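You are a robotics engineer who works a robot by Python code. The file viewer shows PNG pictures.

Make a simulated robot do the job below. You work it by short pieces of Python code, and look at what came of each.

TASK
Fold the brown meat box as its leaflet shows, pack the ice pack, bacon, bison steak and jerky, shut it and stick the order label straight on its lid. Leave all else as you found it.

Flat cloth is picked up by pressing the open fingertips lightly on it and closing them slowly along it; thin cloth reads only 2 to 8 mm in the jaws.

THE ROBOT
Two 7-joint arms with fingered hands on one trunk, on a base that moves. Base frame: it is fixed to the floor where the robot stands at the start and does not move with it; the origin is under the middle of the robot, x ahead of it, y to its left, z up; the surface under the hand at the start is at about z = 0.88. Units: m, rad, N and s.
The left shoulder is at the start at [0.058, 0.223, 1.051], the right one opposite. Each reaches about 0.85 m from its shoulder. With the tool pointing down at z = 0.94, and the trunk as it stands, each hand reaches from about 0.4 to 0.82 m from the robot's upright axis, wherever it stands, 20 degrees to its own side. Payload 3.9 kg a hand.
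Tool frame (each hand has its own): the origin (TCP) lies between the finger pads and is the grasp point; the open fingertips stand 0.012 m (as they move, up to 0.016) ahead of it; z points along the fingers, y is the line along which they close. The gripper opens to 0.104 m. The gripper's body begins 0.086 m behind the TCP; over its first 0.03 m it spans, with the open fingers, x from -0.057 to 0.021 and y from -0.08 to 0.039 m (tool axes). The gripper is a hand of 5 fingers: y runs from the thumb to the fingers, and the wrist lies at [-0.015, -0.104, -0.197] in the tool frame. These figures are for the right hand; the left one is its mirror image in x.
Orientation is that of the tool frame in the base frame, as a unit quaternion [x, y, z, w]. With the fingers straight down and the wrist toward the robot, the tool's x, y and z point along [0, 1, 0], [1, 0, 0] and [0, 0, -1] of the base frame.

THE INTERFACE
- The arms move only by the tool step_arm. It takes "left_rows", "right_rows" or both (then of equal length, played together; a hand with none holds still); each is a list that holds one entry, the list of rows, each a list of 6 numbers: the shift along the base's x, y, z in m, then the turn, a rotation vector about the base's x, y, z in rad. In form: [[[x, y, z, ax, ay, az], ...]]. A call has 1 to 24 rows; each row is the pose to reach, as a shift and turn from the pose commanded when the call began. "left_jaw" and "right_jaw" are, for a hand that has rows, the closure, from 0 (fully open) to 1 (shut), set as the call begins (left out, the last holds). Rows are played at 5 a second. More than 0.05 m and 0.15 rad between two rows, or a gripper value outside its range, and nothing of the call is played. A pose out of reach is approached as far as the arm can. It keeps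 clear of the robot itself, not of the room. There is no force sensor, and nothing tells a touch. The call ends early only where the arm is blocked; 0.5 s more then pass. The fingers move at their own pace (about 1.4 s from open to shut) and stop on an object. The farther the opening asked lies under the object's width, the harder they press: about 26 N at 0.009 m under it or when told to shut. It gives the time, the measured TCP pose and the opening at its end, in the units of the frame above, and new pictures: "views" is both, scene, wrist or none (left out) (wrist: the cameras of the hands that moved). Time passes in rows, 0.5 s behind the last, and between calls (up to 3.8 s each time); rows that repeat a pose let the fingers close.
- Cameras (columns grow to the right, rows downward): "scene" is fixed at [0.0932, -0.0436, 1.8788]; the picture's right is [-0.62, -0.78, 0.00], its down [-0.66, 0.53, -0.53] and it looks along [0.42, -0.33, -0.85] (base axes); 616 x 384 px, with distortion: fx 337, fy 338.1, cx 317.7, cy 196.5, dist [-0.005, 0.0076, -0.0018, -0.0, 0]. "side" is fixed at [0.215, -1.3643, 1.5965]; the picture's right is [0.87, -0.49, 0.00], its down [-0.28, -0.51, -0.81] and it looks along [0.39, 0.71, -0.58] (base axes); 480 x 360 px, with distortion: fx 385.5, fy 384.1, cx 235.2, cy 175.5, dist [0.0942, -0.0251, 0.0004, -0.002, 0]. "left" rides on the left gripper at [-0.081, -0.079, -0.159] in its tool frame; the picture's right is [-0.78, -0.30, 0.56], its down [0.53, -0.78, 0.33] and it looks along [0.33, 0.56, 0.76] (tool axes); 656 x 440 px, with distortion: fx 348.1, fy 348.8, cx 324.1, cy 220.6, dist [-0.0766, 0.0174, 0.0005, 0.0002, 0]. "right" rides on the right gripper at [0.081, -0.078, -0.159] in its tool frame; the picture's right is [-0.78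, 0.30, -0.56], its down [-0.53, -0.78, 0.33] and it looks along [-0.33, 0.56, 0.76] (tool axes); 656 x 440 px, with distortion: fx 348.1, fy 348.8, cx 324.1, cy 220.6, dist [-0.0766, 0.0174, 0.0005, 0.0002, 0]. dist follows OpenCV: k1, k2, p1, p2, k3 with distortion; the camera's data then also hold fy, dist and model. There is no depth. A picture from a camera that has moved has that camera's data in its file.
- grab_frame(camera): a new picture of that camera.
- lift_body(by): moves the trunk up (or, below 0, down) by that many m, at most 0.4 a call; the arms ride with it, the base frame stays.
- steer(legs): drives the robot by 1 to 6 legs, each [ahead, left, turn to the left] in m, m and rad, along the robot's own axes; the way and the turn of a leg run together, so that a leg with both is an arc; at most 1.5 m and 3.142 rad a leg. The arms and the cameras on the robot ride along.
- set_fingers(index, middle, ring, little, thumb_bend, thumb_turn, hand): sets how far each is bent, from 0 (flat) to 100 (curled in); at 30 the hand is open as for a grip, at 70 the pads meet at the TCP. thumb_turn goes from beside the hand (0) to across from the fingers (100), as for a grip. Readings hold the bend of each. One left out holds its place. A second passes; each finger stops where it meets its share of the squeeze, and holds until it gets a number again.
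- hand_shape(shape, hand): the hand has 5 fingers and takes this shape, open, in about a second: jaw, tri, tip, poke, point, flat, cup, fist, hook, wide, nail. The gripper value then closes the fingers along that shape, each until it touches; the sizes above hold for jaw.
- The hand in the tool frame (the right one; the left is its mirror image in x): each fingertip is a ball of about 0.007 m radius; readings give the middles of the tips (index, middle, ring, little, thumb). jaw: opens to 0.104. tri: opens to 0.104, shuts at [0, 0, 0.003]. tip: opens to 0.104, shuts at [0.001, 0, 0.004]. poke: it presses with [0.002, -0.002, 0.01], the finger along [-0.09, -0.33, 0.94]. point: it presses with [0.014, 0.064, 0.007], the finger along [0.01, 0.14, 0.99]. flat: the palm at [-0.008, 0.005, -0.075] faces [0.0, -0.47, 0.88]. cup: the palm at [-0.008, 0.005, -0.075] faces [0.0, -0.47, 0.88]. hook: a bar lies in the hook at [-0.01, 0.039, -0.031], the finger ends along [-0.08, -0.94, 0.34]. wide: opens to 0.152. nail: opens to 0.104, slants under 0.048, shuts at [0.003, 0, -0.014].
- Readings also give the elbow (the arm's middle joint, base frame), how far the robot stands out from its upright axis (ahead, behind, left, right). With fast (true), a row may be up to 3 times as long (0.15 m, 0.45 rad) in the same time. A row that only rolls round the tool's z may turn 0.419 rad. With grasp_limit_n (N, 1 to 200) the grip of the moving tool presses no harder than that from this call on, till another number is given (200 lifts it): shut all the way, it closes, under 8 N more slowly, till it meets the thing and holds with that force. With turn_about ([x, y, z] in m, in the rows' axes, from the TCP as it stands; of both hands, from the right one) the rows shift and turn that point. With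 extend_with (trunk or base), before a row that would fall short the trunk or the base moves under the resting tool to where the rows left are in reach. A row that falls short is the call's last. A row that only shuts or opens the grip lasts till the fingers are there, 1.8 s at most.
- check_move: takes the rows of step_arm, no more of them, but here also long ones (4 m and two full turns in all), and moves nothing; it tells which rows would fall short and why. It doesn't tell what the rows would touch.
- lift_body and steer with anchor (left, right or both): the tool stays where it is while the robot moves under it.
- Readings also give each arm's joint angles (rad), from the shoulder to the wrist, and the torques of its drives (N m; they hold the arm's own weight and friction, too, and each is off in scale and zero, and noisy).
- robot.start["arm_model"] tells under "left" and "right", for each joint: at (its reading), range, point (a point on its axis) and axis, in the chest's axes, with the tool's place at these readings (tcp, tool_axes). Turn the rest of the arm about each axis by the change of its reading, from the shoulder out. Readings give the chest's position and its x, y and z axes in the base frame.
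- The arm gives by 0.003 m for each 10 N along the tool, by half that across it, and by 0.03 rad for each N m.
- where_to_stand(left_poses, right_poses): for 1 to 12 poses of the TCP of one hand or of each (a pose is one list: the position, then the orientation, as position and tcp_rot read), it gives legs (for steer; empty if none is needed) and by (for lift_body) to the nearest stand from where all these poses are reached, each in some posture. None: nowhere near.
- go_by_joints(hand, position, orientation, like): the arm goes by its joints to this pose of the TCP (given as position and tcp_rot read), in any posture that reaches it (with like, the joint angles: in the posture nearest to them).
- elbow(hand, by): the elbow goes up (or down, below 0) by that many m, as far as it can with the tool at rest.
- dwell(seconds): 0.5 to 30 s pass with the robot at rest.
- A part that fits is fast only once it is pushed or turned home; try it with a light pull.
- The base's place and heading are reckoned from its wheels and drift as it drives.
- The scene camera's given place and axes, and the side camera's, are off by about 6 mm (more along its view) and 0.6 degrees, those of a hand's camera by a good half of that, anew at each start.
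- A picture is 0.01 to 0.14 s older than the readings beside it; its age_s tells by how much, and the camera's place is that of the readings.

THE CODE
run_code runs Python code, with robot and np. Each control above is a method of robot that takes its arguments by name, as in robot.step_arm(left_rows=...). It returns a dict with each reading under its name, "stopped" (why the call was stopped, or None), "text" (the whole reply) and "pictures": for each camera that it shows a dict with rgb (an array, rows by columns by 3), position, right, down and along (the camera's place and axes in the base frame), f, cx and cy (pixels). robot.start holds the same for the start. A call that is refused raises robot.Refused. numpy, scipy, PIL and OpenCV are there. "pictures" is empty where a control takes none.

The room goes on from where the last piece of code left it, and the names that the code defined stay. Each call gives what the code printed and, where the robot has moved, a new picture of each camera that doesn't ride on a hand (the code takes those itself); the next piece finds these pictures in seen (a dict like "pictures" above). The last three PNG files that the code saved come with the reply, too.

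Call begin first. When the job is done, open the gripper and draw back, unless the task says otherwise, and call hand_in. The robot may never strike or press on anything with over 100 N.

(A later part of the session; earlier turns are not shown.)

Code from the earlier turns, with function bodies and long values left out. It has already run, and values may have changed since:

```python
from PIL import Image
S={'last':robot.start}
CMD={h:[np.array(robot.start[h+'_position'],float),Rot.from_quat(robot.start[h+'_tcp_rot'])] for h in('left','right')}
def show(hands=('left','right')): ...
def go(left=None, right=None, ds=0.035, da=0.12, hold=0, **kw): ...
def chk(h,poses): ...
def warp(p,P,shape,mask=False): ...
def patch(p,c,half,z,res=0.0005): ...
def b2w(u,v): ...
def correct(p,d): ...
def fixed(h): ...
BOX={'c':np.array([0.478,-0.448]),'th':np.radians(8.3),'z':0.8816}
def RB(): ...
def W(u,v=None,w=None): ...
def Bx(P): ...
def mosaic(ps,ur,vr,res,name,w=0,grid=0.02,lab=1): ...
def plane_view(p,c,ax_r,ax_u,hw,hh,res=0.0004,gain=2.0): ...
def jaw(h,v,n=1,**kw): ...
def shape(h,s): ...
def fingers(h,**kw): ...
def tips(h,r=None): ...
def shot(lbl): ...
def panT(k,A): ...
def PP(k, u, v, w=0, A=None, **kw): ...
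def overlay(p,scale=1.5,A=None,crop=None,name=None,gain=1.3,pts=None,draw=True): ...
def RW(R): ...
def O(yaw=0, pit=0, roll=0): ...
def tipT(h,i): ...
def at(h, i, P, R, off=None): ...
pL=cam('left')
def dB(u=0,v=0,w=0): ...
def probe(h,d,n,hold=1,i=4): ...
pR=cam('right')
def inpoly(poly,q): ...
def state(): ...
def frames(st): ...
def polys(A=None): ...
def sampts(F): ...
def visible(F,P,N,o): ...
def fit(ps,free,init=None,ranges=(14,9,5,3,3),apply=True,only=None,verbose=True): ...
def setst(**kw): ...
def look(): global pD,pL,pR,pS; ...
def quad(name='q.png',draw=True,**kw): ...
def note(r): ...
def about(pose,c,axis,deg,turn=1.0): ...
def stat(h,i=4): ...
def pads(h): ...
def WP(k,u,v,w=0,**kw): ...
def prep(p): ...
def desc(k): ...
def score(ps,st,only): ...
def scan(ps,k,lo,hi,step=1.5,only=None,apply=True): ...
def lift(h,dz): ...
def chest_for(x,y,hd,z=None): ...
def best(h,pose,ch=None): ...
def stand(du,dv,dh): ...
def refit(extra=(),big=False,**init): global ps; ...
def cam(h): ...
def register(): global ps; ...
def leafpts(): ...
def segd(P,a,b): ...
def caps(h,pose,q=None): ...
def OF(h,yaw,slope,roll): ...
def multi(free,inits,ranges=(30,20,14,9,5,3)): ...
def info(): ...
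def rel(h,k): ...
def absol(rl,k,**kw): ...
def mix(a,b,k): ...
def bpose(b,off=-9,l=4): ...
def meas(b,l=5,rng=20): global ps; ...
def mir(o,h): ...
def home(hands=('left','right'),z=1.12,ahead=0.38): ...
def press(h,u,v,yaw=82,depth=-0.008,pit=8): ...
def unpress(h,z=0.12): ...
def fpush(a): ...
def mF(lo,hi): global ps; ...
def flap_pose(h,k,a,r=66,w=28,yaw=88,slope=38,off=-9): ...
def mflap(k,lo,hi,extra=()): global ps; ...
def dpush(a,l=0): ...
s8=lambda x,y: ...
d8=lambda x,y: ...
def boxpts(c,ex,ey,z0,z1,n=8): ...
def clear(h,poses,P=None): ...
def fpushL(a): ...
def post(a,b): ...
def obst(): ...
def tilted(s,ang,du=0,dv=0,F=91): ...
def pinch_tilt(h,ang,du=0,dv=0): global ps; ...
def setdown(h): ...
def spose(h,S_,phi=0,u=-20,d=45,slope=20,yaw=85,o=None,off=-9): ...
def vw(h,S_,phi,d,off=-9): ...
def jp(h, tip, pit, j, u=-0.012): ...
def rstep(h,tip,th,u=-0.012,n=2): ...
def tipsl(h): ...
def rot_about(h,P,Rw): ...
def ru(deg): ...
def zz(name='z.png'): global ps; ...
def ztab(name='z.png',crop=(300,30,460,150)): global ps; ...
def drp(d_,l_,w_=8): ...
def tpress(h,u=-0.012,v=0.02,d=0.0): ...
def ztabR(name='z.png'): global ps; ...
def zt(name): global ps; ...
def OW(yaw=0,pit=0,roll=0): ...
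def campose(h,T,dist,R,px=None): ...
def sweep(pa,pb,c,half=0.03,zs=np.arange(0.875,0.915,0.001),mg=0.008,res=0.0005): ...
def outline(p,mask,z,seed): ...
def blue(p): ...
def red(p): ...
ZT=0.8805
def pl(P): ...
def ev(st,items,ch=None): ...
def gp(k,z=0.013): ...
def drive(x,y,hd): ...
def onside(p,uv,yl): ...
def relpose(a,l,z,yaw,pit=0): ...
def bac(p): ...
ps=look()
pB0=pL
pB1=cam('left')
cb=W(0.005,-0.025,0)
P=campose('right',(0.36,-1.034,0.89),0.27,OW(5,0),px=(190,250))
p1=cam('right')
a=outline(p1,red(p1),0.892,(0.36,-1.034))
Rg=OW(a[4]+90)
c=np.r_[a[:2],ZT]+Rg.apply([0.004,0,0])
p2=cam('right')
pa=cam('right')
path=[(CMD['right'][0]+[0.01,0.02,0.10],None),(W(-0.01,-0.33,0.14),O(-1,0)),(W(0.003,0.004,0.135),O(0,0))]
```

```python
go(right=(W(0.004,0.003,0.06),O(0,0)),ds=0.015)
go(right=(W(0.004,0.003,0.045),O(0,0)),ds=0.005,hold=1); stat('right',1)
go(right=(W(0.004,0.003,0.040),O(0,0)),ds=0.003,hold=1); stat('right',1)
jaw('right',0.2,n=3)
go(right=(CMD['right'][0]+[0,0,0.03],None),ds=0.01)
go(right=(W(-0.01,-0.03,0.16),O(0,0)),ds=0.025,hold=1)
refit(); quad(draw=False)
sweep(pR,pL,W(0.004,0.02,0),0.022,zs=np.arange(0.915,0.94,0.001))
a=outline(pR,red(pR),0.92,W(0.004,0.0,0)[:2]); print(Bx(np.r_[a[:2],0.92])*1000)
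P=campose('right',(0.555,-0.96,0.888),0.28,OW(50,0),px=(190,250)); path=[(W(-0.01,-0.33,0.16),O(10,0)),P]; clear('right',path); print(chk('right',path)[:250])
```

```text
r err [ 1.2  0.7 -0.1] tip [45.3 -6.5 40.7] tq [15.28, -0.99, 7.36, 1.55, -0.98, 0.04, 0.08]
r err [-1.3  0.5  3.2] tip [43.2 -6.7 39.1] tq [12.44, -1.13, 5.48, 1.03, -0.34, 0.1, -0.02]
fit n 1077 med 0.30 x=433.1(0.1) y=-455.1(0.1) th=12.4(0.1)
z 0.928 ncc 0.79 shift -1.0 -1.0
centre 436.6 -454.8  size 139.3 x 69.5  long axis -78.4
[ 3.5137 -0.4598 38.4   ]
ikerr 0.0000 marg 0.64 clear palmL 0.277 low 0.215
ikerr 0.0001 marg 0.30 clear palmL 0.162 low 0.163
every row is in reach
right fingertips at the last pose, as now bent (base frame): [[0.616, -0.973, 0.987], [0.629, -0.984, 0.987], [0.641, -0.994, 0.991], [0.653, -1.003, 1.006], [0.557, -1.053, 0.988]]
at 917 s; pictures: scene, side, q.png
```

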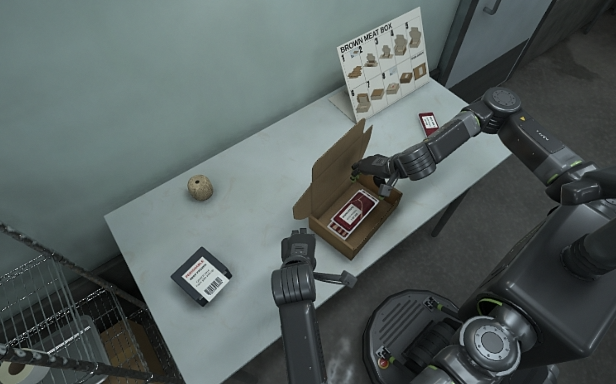

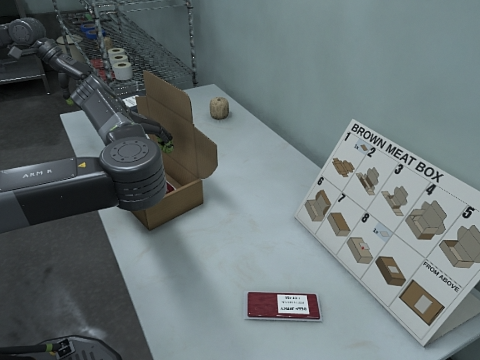

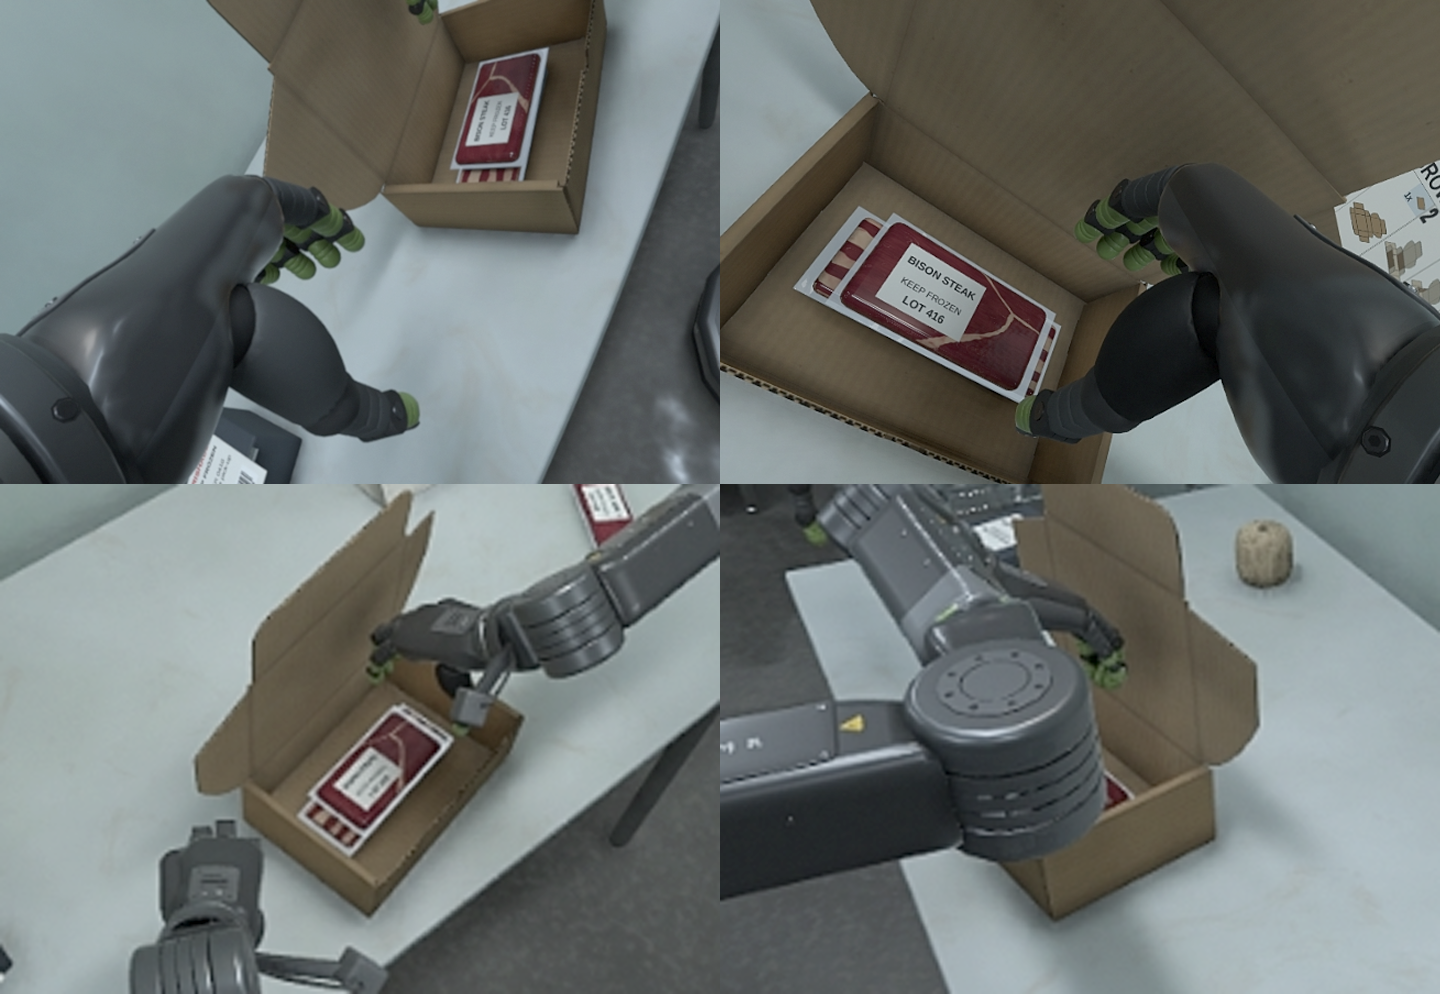

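```python
jaw('right',0.27)
go(right=path,ds=0.035,da=0.12,hold=1); p1=cam('right')
a=outline(p1,red(p1),0.888,(0.556,-0.961))
Rg=OW(a[4]+90); c=np.r_[a[:2],ZT]+Rg.apply([0.004,0,0])
clear('right',[(c+[0,0,0.012],Rg)])
go(right=(c+[0,0,0.045],Rg),ds=0.02); go(right=(c+[0,0,0.014],Rg),ds=0.008,hold=1); show(['right']); print((tips('right')*1000).round(1))
p2=cam('right'); Image.fromarray(np.hstack([p1['rgb'],p2['rgb']])).save('z.png')
```

```text
centre 558.2 -958.7  size 148.0 x 58.9  long axis -29.3
ikerr 0.0001 marg 0.73 clear palmL 0.146 low 0.066
right pos [ 0.5548 -0.9577  0.8953] err [ 0.0001 -0.001   0.0008] rerr [ 0.      0.     -0.0038] open 0.0757 q [ 1.199  0.941 -1.286  0.784  2.07  -1.175 -1.335] elb [0.2206, -1.0069, 1.1508]
t 925.6 base [-0.0223, -0.5517, 0.087] chest [-0.0527, -0.5538, 1.2214]
[[ 572.3 -915.4  891.4]
 [ 586.1 -923.5  891.3]
 [ 600.4 -930.9  895.1]
 [ 613.5 -939.6  908.5]
 [ 531.1 -997.3  892. ]]
at 926 s; pictures: scene, side, z.png
```

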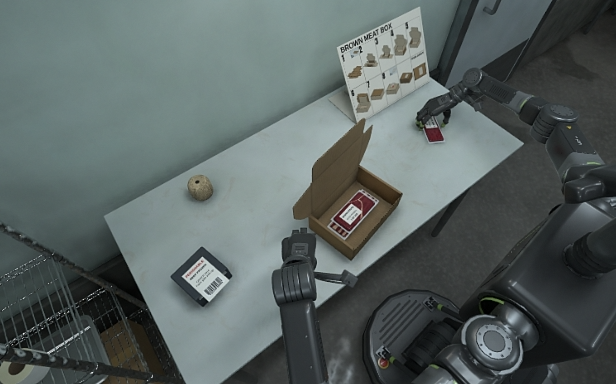

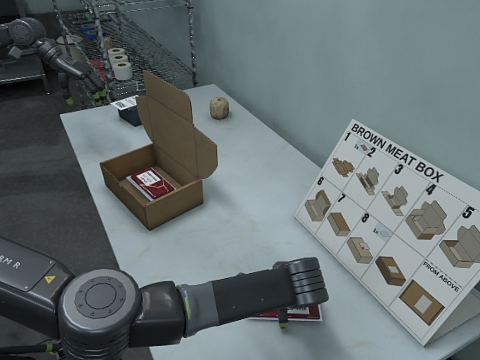

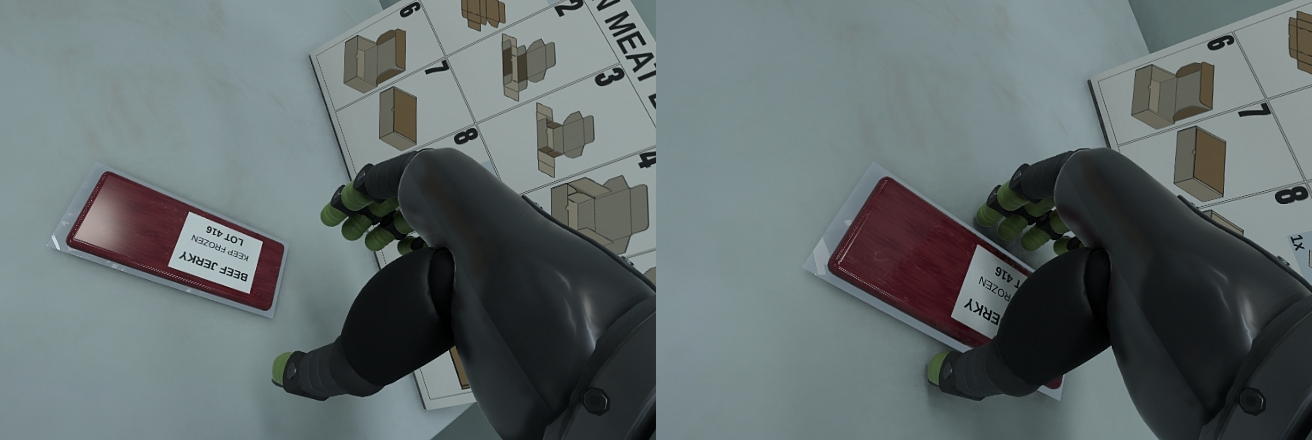

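```python
go(right=(CMD['right'][0]+[0,0,-0.004],None),hold=1); show(['right']); print((tips('right')*1000).round(1)); zpick=S['last']['right_position'][2]
jaw('right',0.59,n=5); print(S['last']['right_opening'],(tips('right')*1000).round(1))
go(right=(CMD['right'][0]+[0,0,0.03],None),ds=0.006,hold=1); print(S['last']['right_opening'],np.round(S['last']['right_fingertips'],4))
pa=cam('right'); Image.fromarray(pa['rgb']).save('z.png')
if S['last']['right_opening']>0.045:
    path=[(CMD['right'][0]+[-0.02,0.02,0.10],None),(W(-0.01,-0.33,0.14),O(5,0)),(W(0.003,0.004,0.135),O(0,0))]
    go(right=path,ds=0.025,da=0.08,hold=1); print(S['last']['right_opening'])
    refit(); quad(draw=False)
```

```text
right pos [ 0.5549 -0.956   0.8931] err [0.0002 0.0007 0.0026] rerr [ 0.0009 -0.0044 -0.0038] open 0.0753 q [ 1.192  0.937 -1.281  0.778  2.073 -1.169 -1.342] elb [0.2215, -1.0052, 1.1496]
t 926.4 base [-0.0223, -0.5517, 0.087] chest [-0.0531, -0.5536, 1.2214]
[[ 572.4 -913.7  889.3]
 [ 586.3 -921.8  889.3]
 [ 600.5 -929.2  893.1]
 [ 613.5 -937.9  906.6]
 [ 531.2 -995.6  889.7]]
0.0502 [[ 567.1 -922.2  889.2]
 [ 581.2 -930.6  889.1]
 [ 595.7 -938.9  893. ]
 [ 607.8 -950.1  905.5]
 [ 537.9 -984.5  890.2]]
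0.0499 [[ 0.0063  0.0347  0.0044]
 [-0.011   0.0365  0.0047]
 [-0.027   0.0353  0.0003]
 [-0.0431  0.0316 -0.0122]
 [-0.0002 -0.0333  0.0035]]
0.0502
fit n 986 med 0.31 x=433.8(0.1) y=-455.0(0.1) th=12.2(0.1)
at 938 s; pictures: scene, side, z.png, q.png
```

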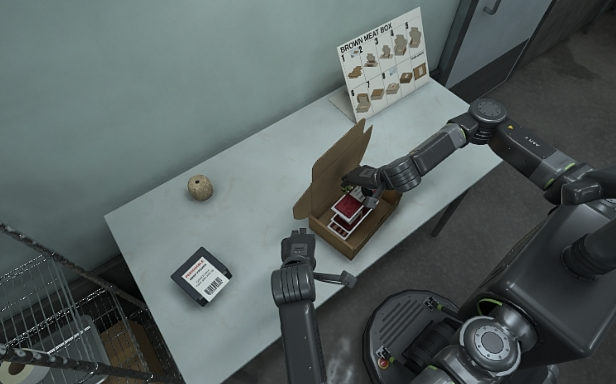

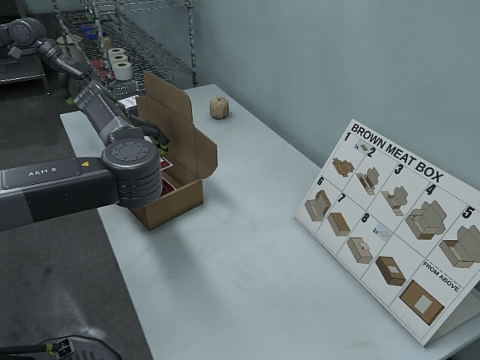

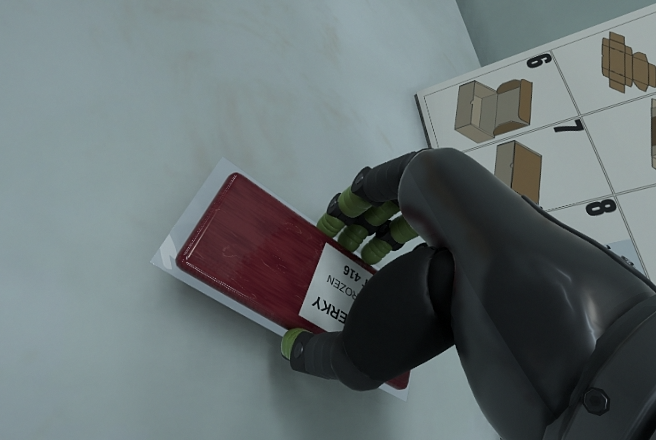

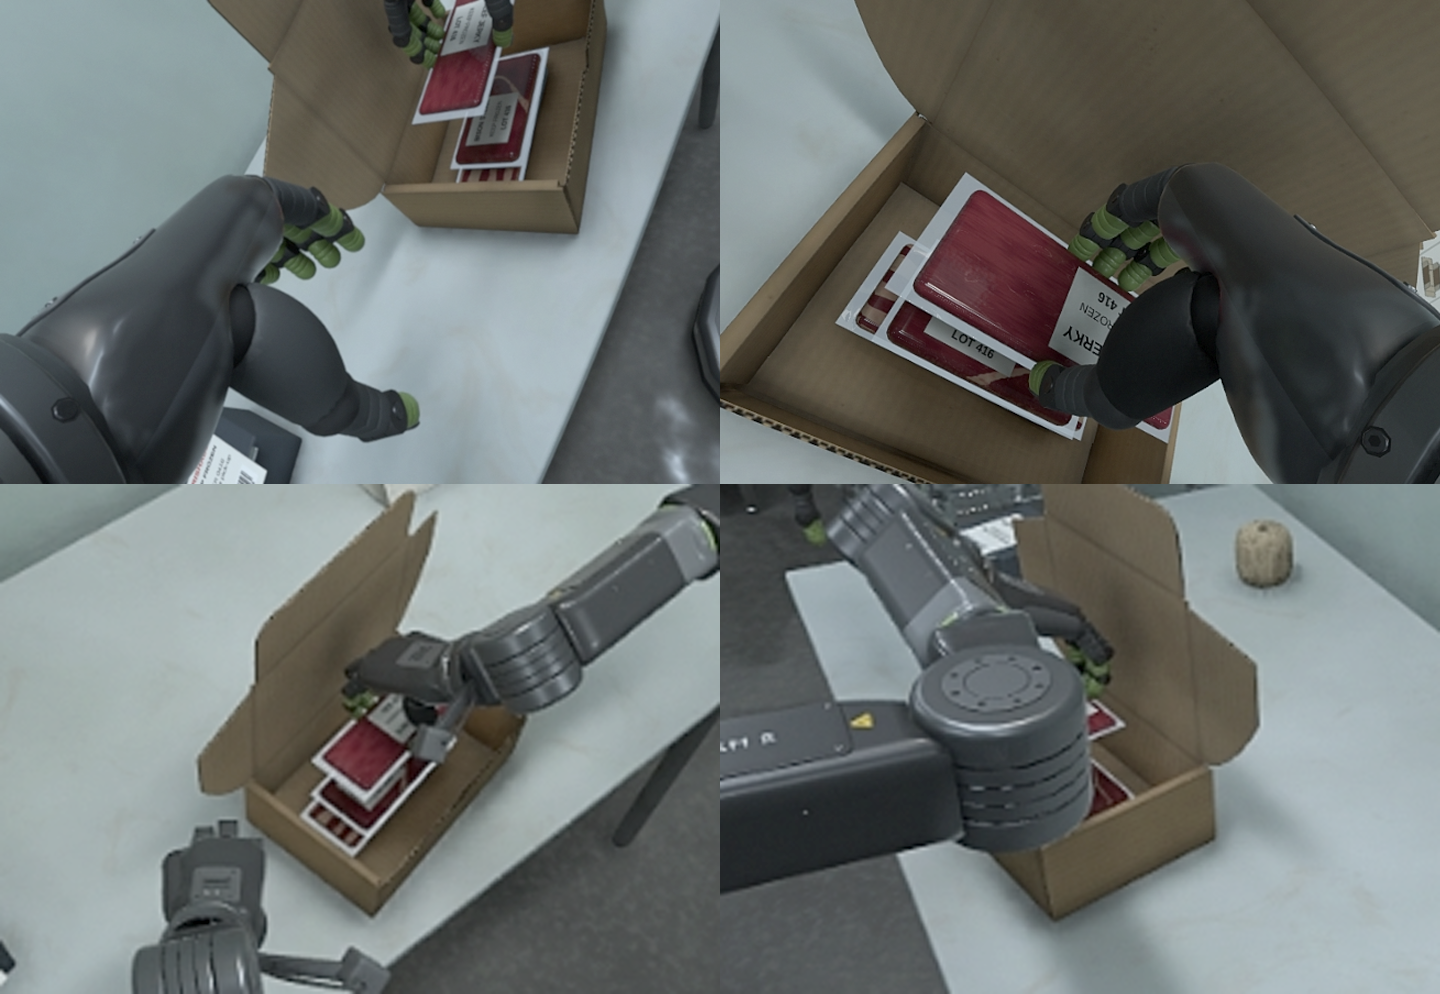

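```python
go(right=(W(0.003,0.003,0.08),O(0,0)),ds=0.015)
for w_ in(0.065,0.061,0.058):
    go(right=(W(0.003,0.003,w_),O(0,0)),ds=0.005,hold=1); stat('right',1)
    if S['last']['right_position'][2]-CMD['right'][0][2]>0.0018: break
jaw('right',0.22,n=3)
go(right=(CMD['right'][0]+[0,0,0.03],None),ds=0.01)
go(right=(W(-0.01,-0.04,0.17),O(0,0)),ds=0.025,hold=1)
refit(['F','B','lid','DL','DR','T','SL','SR']); quad(draw=False)
sweep(pR,pL,W(0.004,-0.03,0),0.02,zs=np.arange(0.925,0.95,0.001))
```

```text
r err [0.1 0.2 0.8] tip [38.7 -6.6 62.2] tq [14.52, -1.05, 7.03, 1.09, -0.94, 0.16, 0.08]
r err [-0.1 -0.5 -0.1] tip [38.4 -7.3 57.3] tq [14.58, -0.3, 7.17, 1.38, -0.93, 0.11, 0.08]
r err [0.7 0.6 0.6] tip [39.3 -6.2 55. ] tq [14.42, -0.99, 7.1, 1.33, -0.88, 0.13, 0.05]
fit n 1128 med 0.30 x=433.8(0.1) y=-453.5(0.2) th=12.4(0.1) F=88.5(0.1) B=90.4(0.2) lid=-0.1(0.3) DL=1.0(0.7) DR=-7.1(1.0) T=2.3(0.8) SL=90.6(0.2) SR=87.3(0.3)
z 0.938 ncc 0.72 shift 0.0 0.0
at 946 s; pictures: scene, side, q.png
```

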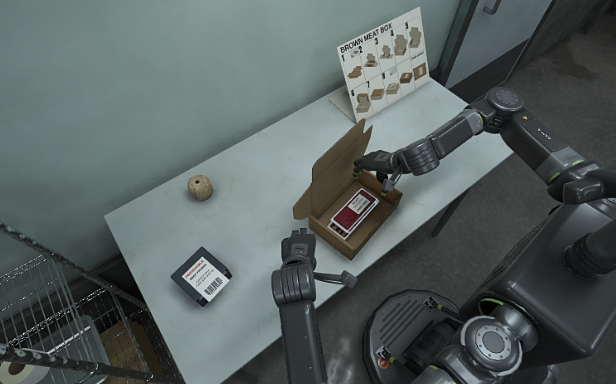

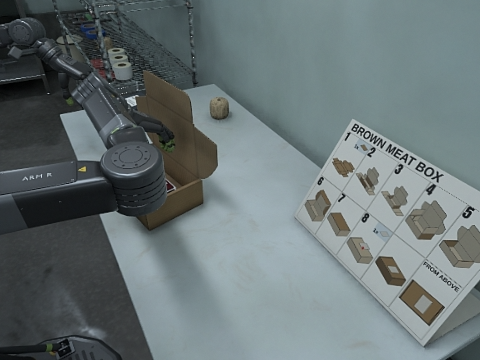

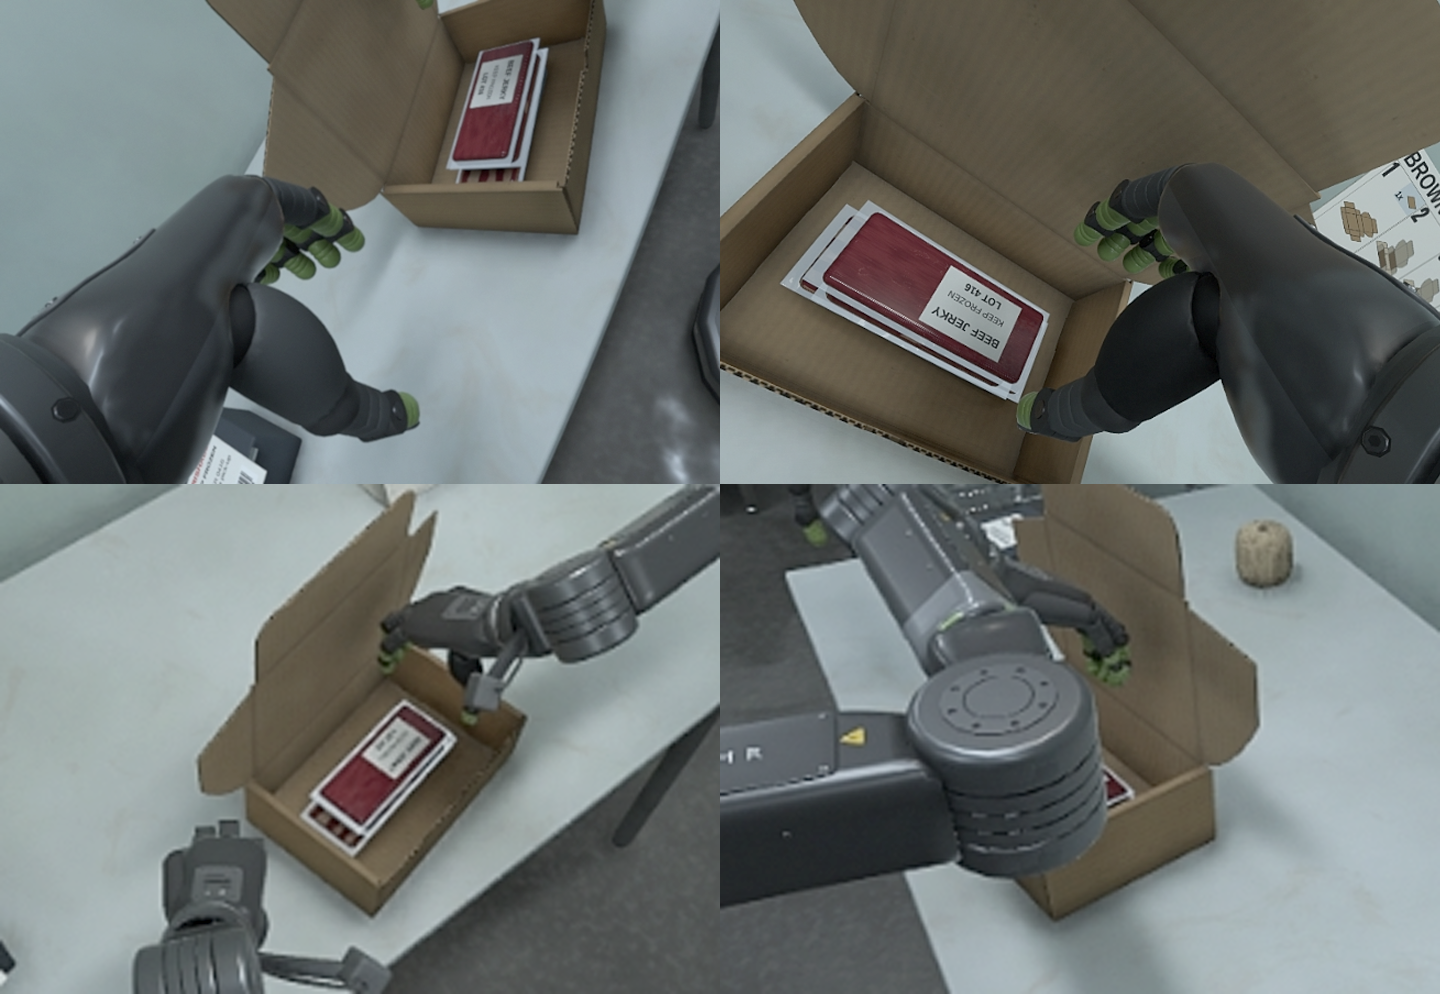

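```python
oP=np.array([0.013,0.06,0.003])
def pt(h,P,R): return at(h,0,P,R,mir(oP,h))
def Tpush(th,d=60,v=-70,off=-8.5,lam=0,yaw=85,pit=42,h='right'): return pt(h,WP('T',338.5+d,v,off,T=th,lid=lam),O(yaw,pit))
def Dpush(h,de,lam=0,s_=85,x=60,off=-8.5,yaw=90,pit=42):
    n='DR' if h=='right' else 'DL'; sg=-1 if h=='right' else 1
    return pt(h,WP(n,169.5+s_,sg*(117+x),off,**{n:de,'lid':lam}),O(-sg*yaw,pit))
brace=pt('left',WP('lid',169.5+116,-15,8,lid=0),O(-55,55))
its=[('right',Tpush(0,off=-25)),('right',Tpush(50)),('right',Tpush(100)),('left',brace)]
for hh in('right','left'): its+=[(hh,Dpush(hh,-8,off=-22)),(hh,Dpush(hh,50,yaw=85)),(hh,Dpush(hh,95,yaw=80)),(hh,Dpush(hh,95,45,yaw=80))]
for hh,P in its: print(hh,(Bx(P[0]+P[1].apply(mir(oP,hh)))*1000).round(0))
for du in(-0.48,-0.44,-0.40,-0.36):
    c=W(du,0,0); print(du,c[:2].round(3),ev((c[0],c[1],BOX['th']),its))
print(ev(tuple(S['last']['robot x, y, heading']),its))
```

```text
right [109. -70. 312.]
right [ 44. -70. 297.]
right [ 24. -70. 250.]
left [ 77. -15. 199.]
right [ 116. -173.  168.]
right [  45. -162.  168.]
right [  25. -120.  168.]
right [ -17. -120.  100.]
left [116. 173. 168.]
left [ 45. 162. 168.]
left [ 25. 120. 168.]
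left [-17. 120. 100.]
-0.48 [-0.035 -0.557] [ 0.6   0.69  0.57  0.84 -1.    0.52  0.46  0.42 -1.    0.54  0.47  0.43]
-0.44 [ 0.004 -0.548] [0.63 0.64 0.52 0.57 0.27 0.5  0.42 0.36 0.31 0.48 0.43 0.37]
-0.4 [ 0.043 -0.54 ] [0.71 0.61 0.51 0.5  0.45 0.48 0.43 0.37 0.46 0.47 0.42 0.35]
-0.36 [ 0.082 -0.531] [0.66 0.59 0.52 0.39 0.48 0.5  0.49 0.45 0.5  0.48 0.47 0.44]
[ 0.54  0.65  0.58  0.56 -1.    0.52  0.53  0.42  0.33  0.52  0.47  0.39]
at 946 s; pictures: none, as the robot has not moved
```

```python
go(right=(W(-0.10,-0.33,0.22),O(40,10)),left=(W(-0.06,0.28,0.22),O(-50,10)),ds=0.035,da=0.12)
shape('right','point'); shape('left','point')
c=W(-0.41,0,0); drive(c[0],c[1],BOX['th']); show()
go(right=pt('right',W(-0.02,-0.25,0.22),O(60,25)),left=pt('left',W(-0.02,0.25,0.22),O(-60,25)),ds=0.03,hold=1)
setst(SL=89,SR=89); register(); refit(['F','B','lid','DL','DR','T']); quad()
print(np.round(S['last']['left_fingertips'],3),np.round(S['last']['right_fingertips'],3))
```

```text
base [0.0317, -0.5445, 0.217] None [0.462, 0.346, 0.616, 0.613]
left pos [ 0.3201 -0.1422  1.1023] err [0. 0. 0.] rerr [0. 0. 0.] open 0.0957 q [ 1.447  1.651 -1.239  2.121  1.92  -0.948 -0.319] elb [-0.0842, 0.0004, 1.2289]
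right pos [ 0.4907 -0.7282  1.1023] err [0. 0. 0.] rerr [0. 0. 0.] open 0.0962 q [ 1.473  1.44  -1.258  2.039  1.854 -0.962 -0.274] elb [0.2178, -1.0555, 1.223]
t 954.3 base [0.0317, -0.5445, 0.217] chest [0.0022, -0.5474, 1.2207]
fit n 812 med 0.52 x=435.0(0.1) y=-457.1(0.2) th=12.4(0.0)
fit n 750 med 0.17 x=433.3(0.3) y=-455.1(0.4) th=11.7(0.1)
fit n 1567 med 0.30 x=435.0(0.1) y=-457.4(0.2) th=12.4(0.0) F=88.9(0.2) B=90.8(0.3) lid=-0.3(0.4) DL=0.7(0.6) DR=-9.5(0.5) T=0.4(0.7)
[[-0.014  0.062  0.001]
 [ 0.01  -0.007 -0.058]
 [ 0.025 -0.01  -0.063]
 [ 0.038 -0.011 -0.067]
 [-0.018  0.031 -0.027]] [[ 0.014  0.063 -0.   ]
 [-0.009 -0.006 -0.056]
 [-0.025 -0.01  -0.062]
 [-0.038 -0.011 -0.067]
 [ 0.018  0.031 -0.027]]
at 956 s; pictures: scene, side, q.png
```

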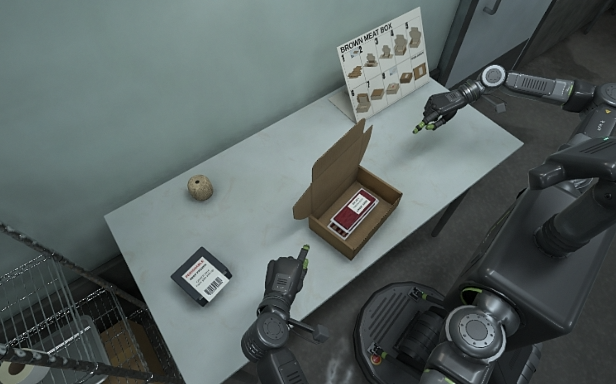

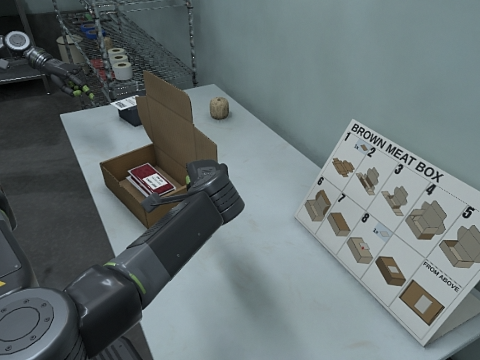

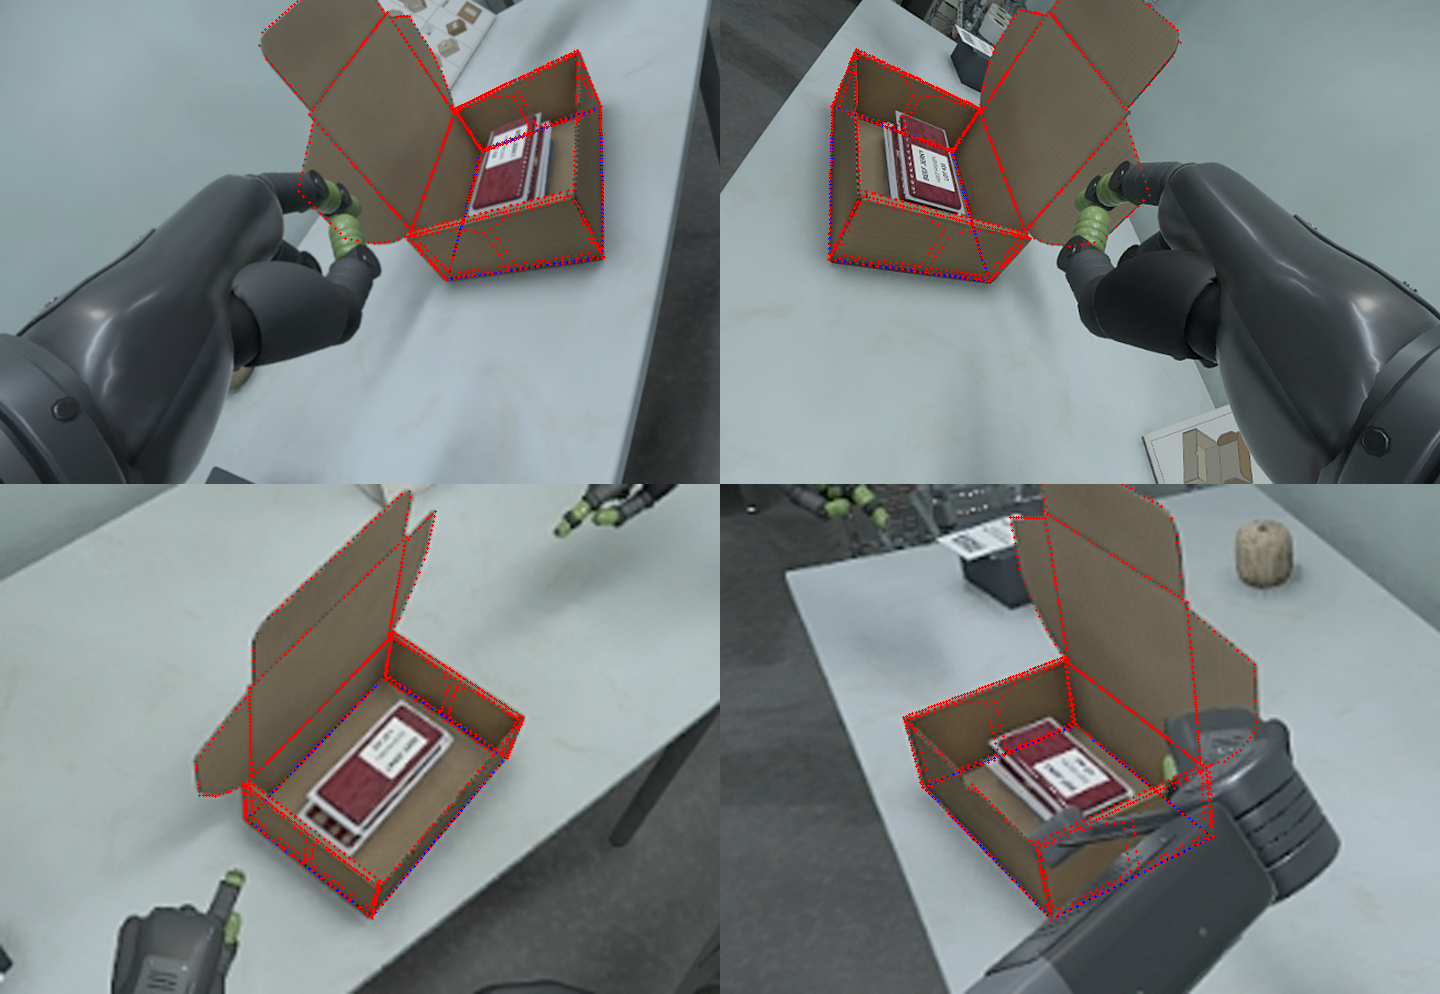

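```python
oP=np.array([0.014,0.062,0.001])
brace=pt('left',WP('lid',169.5+116,-15,10,lid=0),O(-55,55))
pl_=[pt('left',W(-0.01,0.15,0.21),O(-58,42)),pt('left',W(0.03,0.0,0.2),O(-55,55)),brace]
pr_=[pt('right',W(0.04,-0.22,0.32),O(75,35)),pt('right',W(0.118,-0.16,0.318),O(85,42)),Tpush(0,off=-25)]
clear('left',pl_); clear('right',pr_); print(chk('left',pl_)[:80],chk('right',pr_+[Tpush(50),Tpush(100)])[:80])
go(left=pl_,right=pr_,ds=0.025,da=0.1,hold=1); stat('left',0); stat('right',0)
refit(['lid','T']); quad()
```

```text
ikerr 0.0001 marg 0.00 clear wrist 0.234 low 0.185
ikerr 0.0002 marg 0.26 clear fore 0.250 low 0.114
ikerr 0.0001 marg 0.24 clear fore 0.226 low 0.112
ikerr 0.0000 marg 0.21 clear palmL 0.299 low 0.268
ikerr 0.0000 marg 0.14 clear fore 0.195 low 0.252
ikerr 0.0000 marg 0.17 clear fore 0.217 low 0.246
every row is in reach
left fingertips at the last pose, as now bent (base frame) every row is in reach
right fingertips at the last pose, as now bent (base frame
l err [ 0.6 -0.3 -0.5] tip [ 74.3 -15.2 198.4] tq [9.67, 3.69, 5.73, 2.0, -0.09, 1.12, -0.07]
r err [ 1.5 -0.7 -0.8] tip [108.8 -70.8 312.7] tq [15.4, 2.42, 6.66, 3.09, 1.08, 0.33, 0.1]
fit n 1020 med 0.30 x=436.4(0.2) y=-453.5(0.2) th=11.5(0.1) lid=-3.0(0.1) T=-0.4(0.3)
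at 961 s; pictures: scene, side, q.png
```

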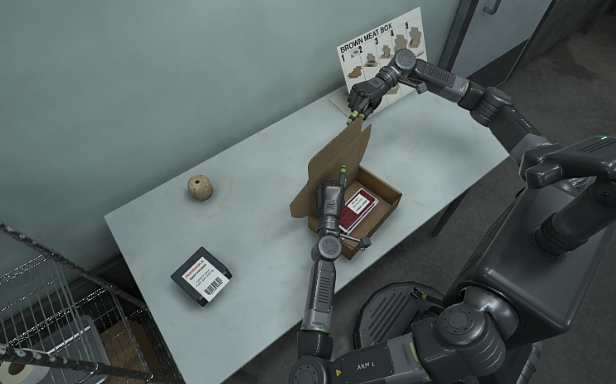

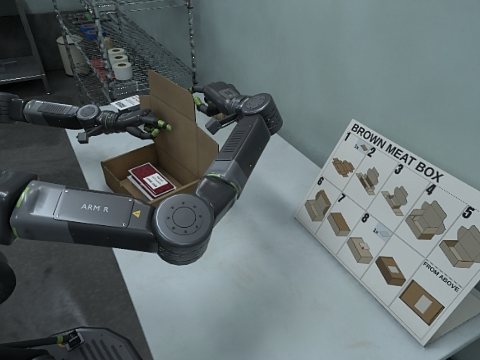

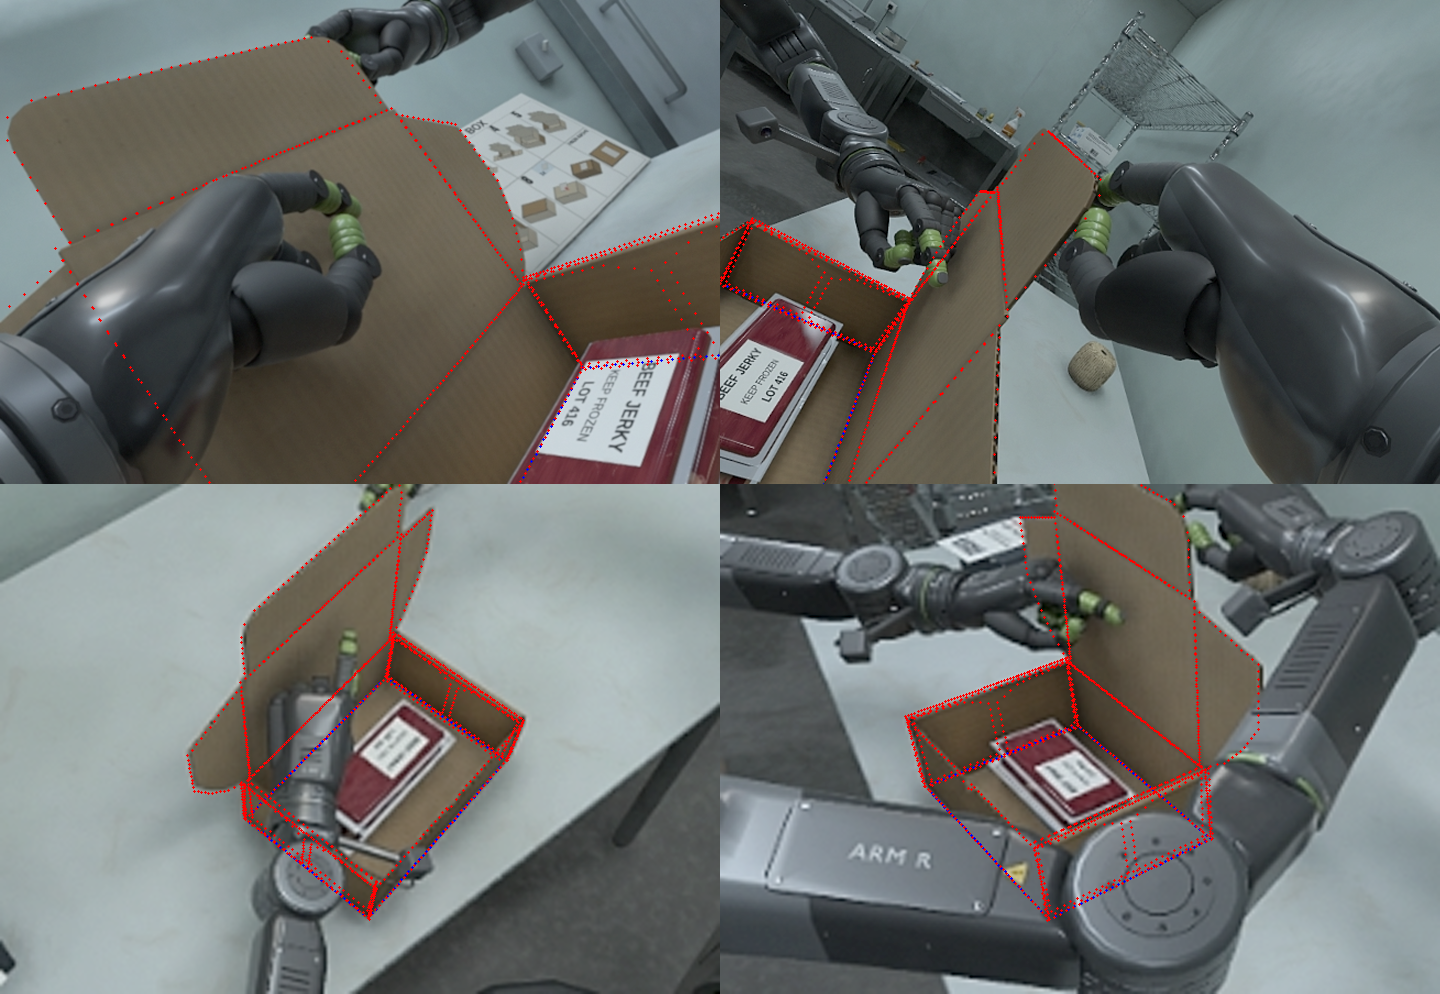

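```python
setst(x=435.5,y=-456.5,th=12.0,lid=0,B=90.5)
go(left=(CMD['left'][0]+dB(-0.012,0,0),None),ds=0.01)
go(left=(CMD['left'][0]+dB(0,-0.045,0),None),ds=0.015)
go(left=(CMD['left'][0]+dB(0.004,0,0),None),ds=0.01,hold=1); stat('left',0)
refit(['lid','B'])
go(right=[Tpush(a,lam=1) for a in(0,15,30,45,55)],ds=0.008,hold=1); stat('right',0); stat('left',0)
ps=look(); fit(ps,['x','y','th','lid','T','B'],init=dict(T=52,lid=2),ranges=(20,14,9,5,3)); quad()
```

```text
l err [0.6 0.3 1.9] tip [ 65.7 -59.9 200.8] tq [9.3, 1.2, 4.9, 2.03, -0.19, 0.57, -0.08]
fit n 939 med 0.29 x=437.8(0.2) y=-455.6(0.2) th=11.5(0.1) lid=-3.4(0.3) B=92.2(0.3)
r err [ 0.7 -1.5  2.9] tip [ 28.2 -71.8 294.8] tq [10.35, 3.91, 5.47, 2.92, 0.54, -0.71, -0.07]
l err [-1.8 -1.6 -1.6] tip [ 59.2 -61.4 196.7] tq [11.62, 3.59, 7.77, 0.32, -0.11, 2.76, 0.11]
fit n 719 med 0.63 x=458.0(0.4) y=-445.0(0.2) th=1.8(0.1) lid=-1.7(0.5) T=39.3(0.3) B=98.0(0.4)
at 968 s; pictures: scene, side, q.png
```

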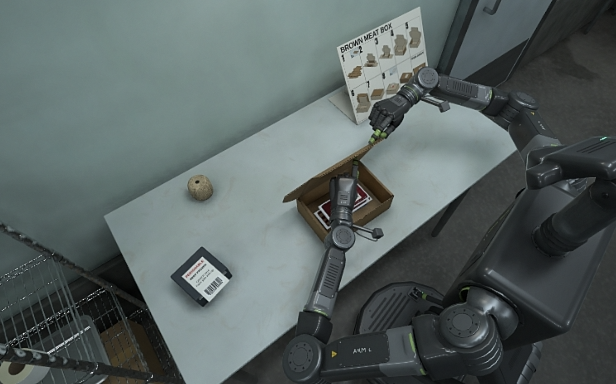

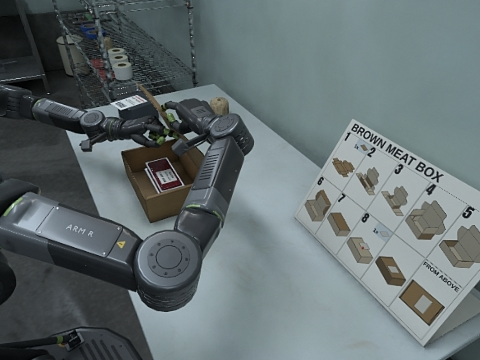

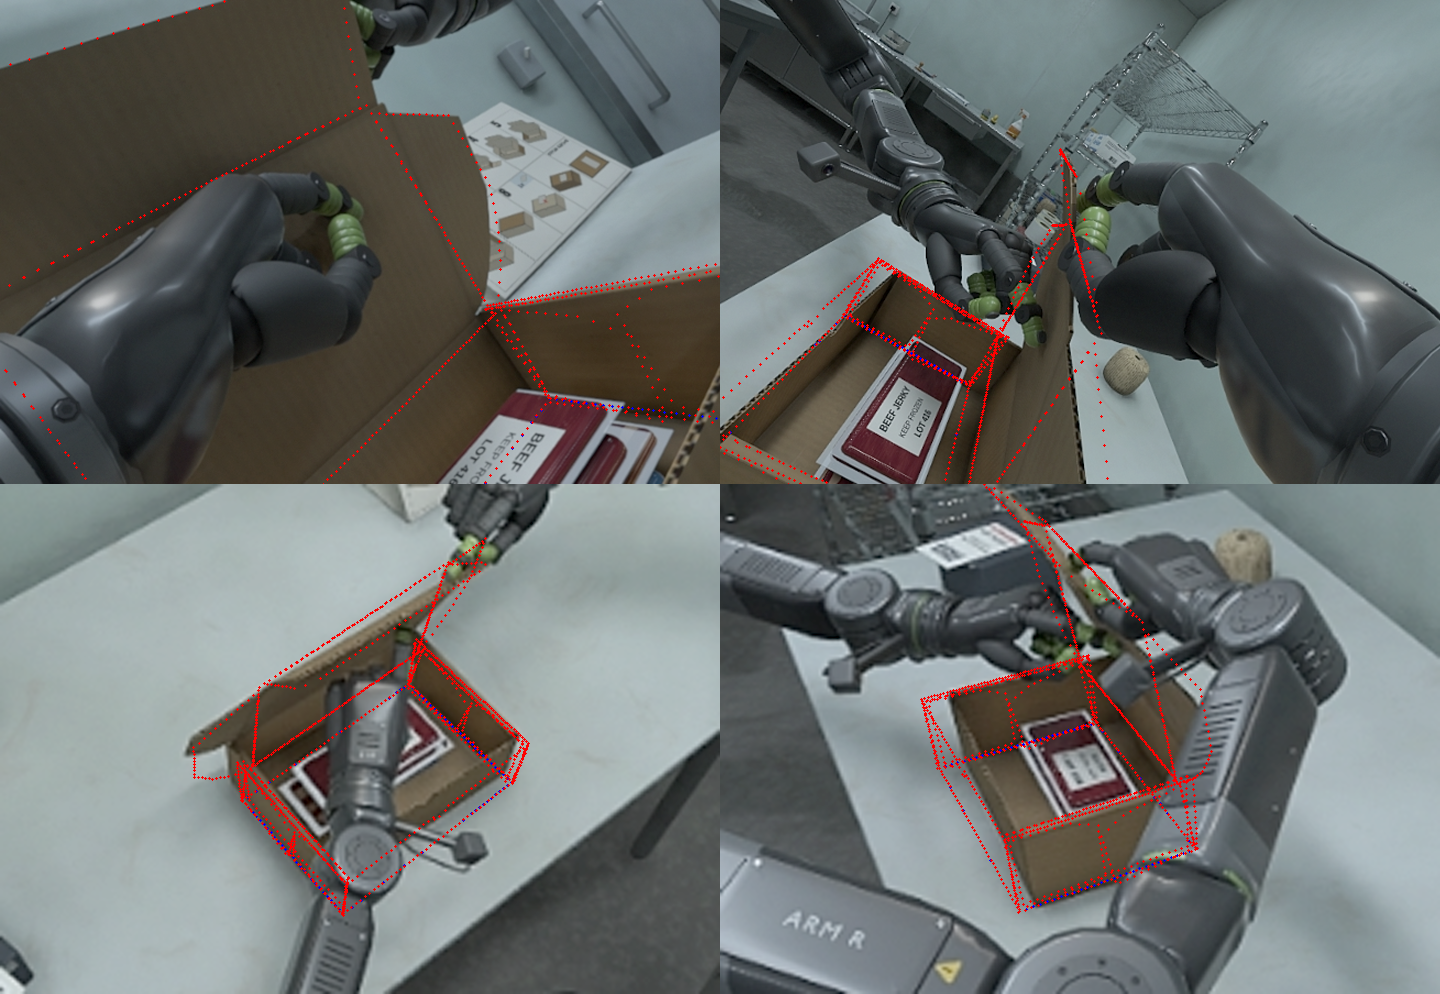

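```python
setst(B=90,lid=15,T=20,x=470,y=-445,th=0)
multi(['x','y','th','lid','T'],[dict(x=x_,y=y_,th=t_,lid=l_,T=T_) for x_,y_,t_,l_,T_ in[(470,-445,0,15,20),(480,-440,-3,20,15),(475,-445,-5,20,25),(485,-445,0,25,10)]])
fit(ps,['x','y','th','lid','T','B','pitch','dz','roll'],ranges=(9,5,3)); quad()
```

```text
fit n 1010 med 0.43 x=477.9(0.2) y=-445.1(0.2) th=-0.4(0.1) lid=17.7(0.4) T=19.1(0.3) B=91.5(0.3) pitch=0.0(0.1) dz=0.3(0.1) roll=0.4(0.1)
at 968 s; pictures: q.png
```

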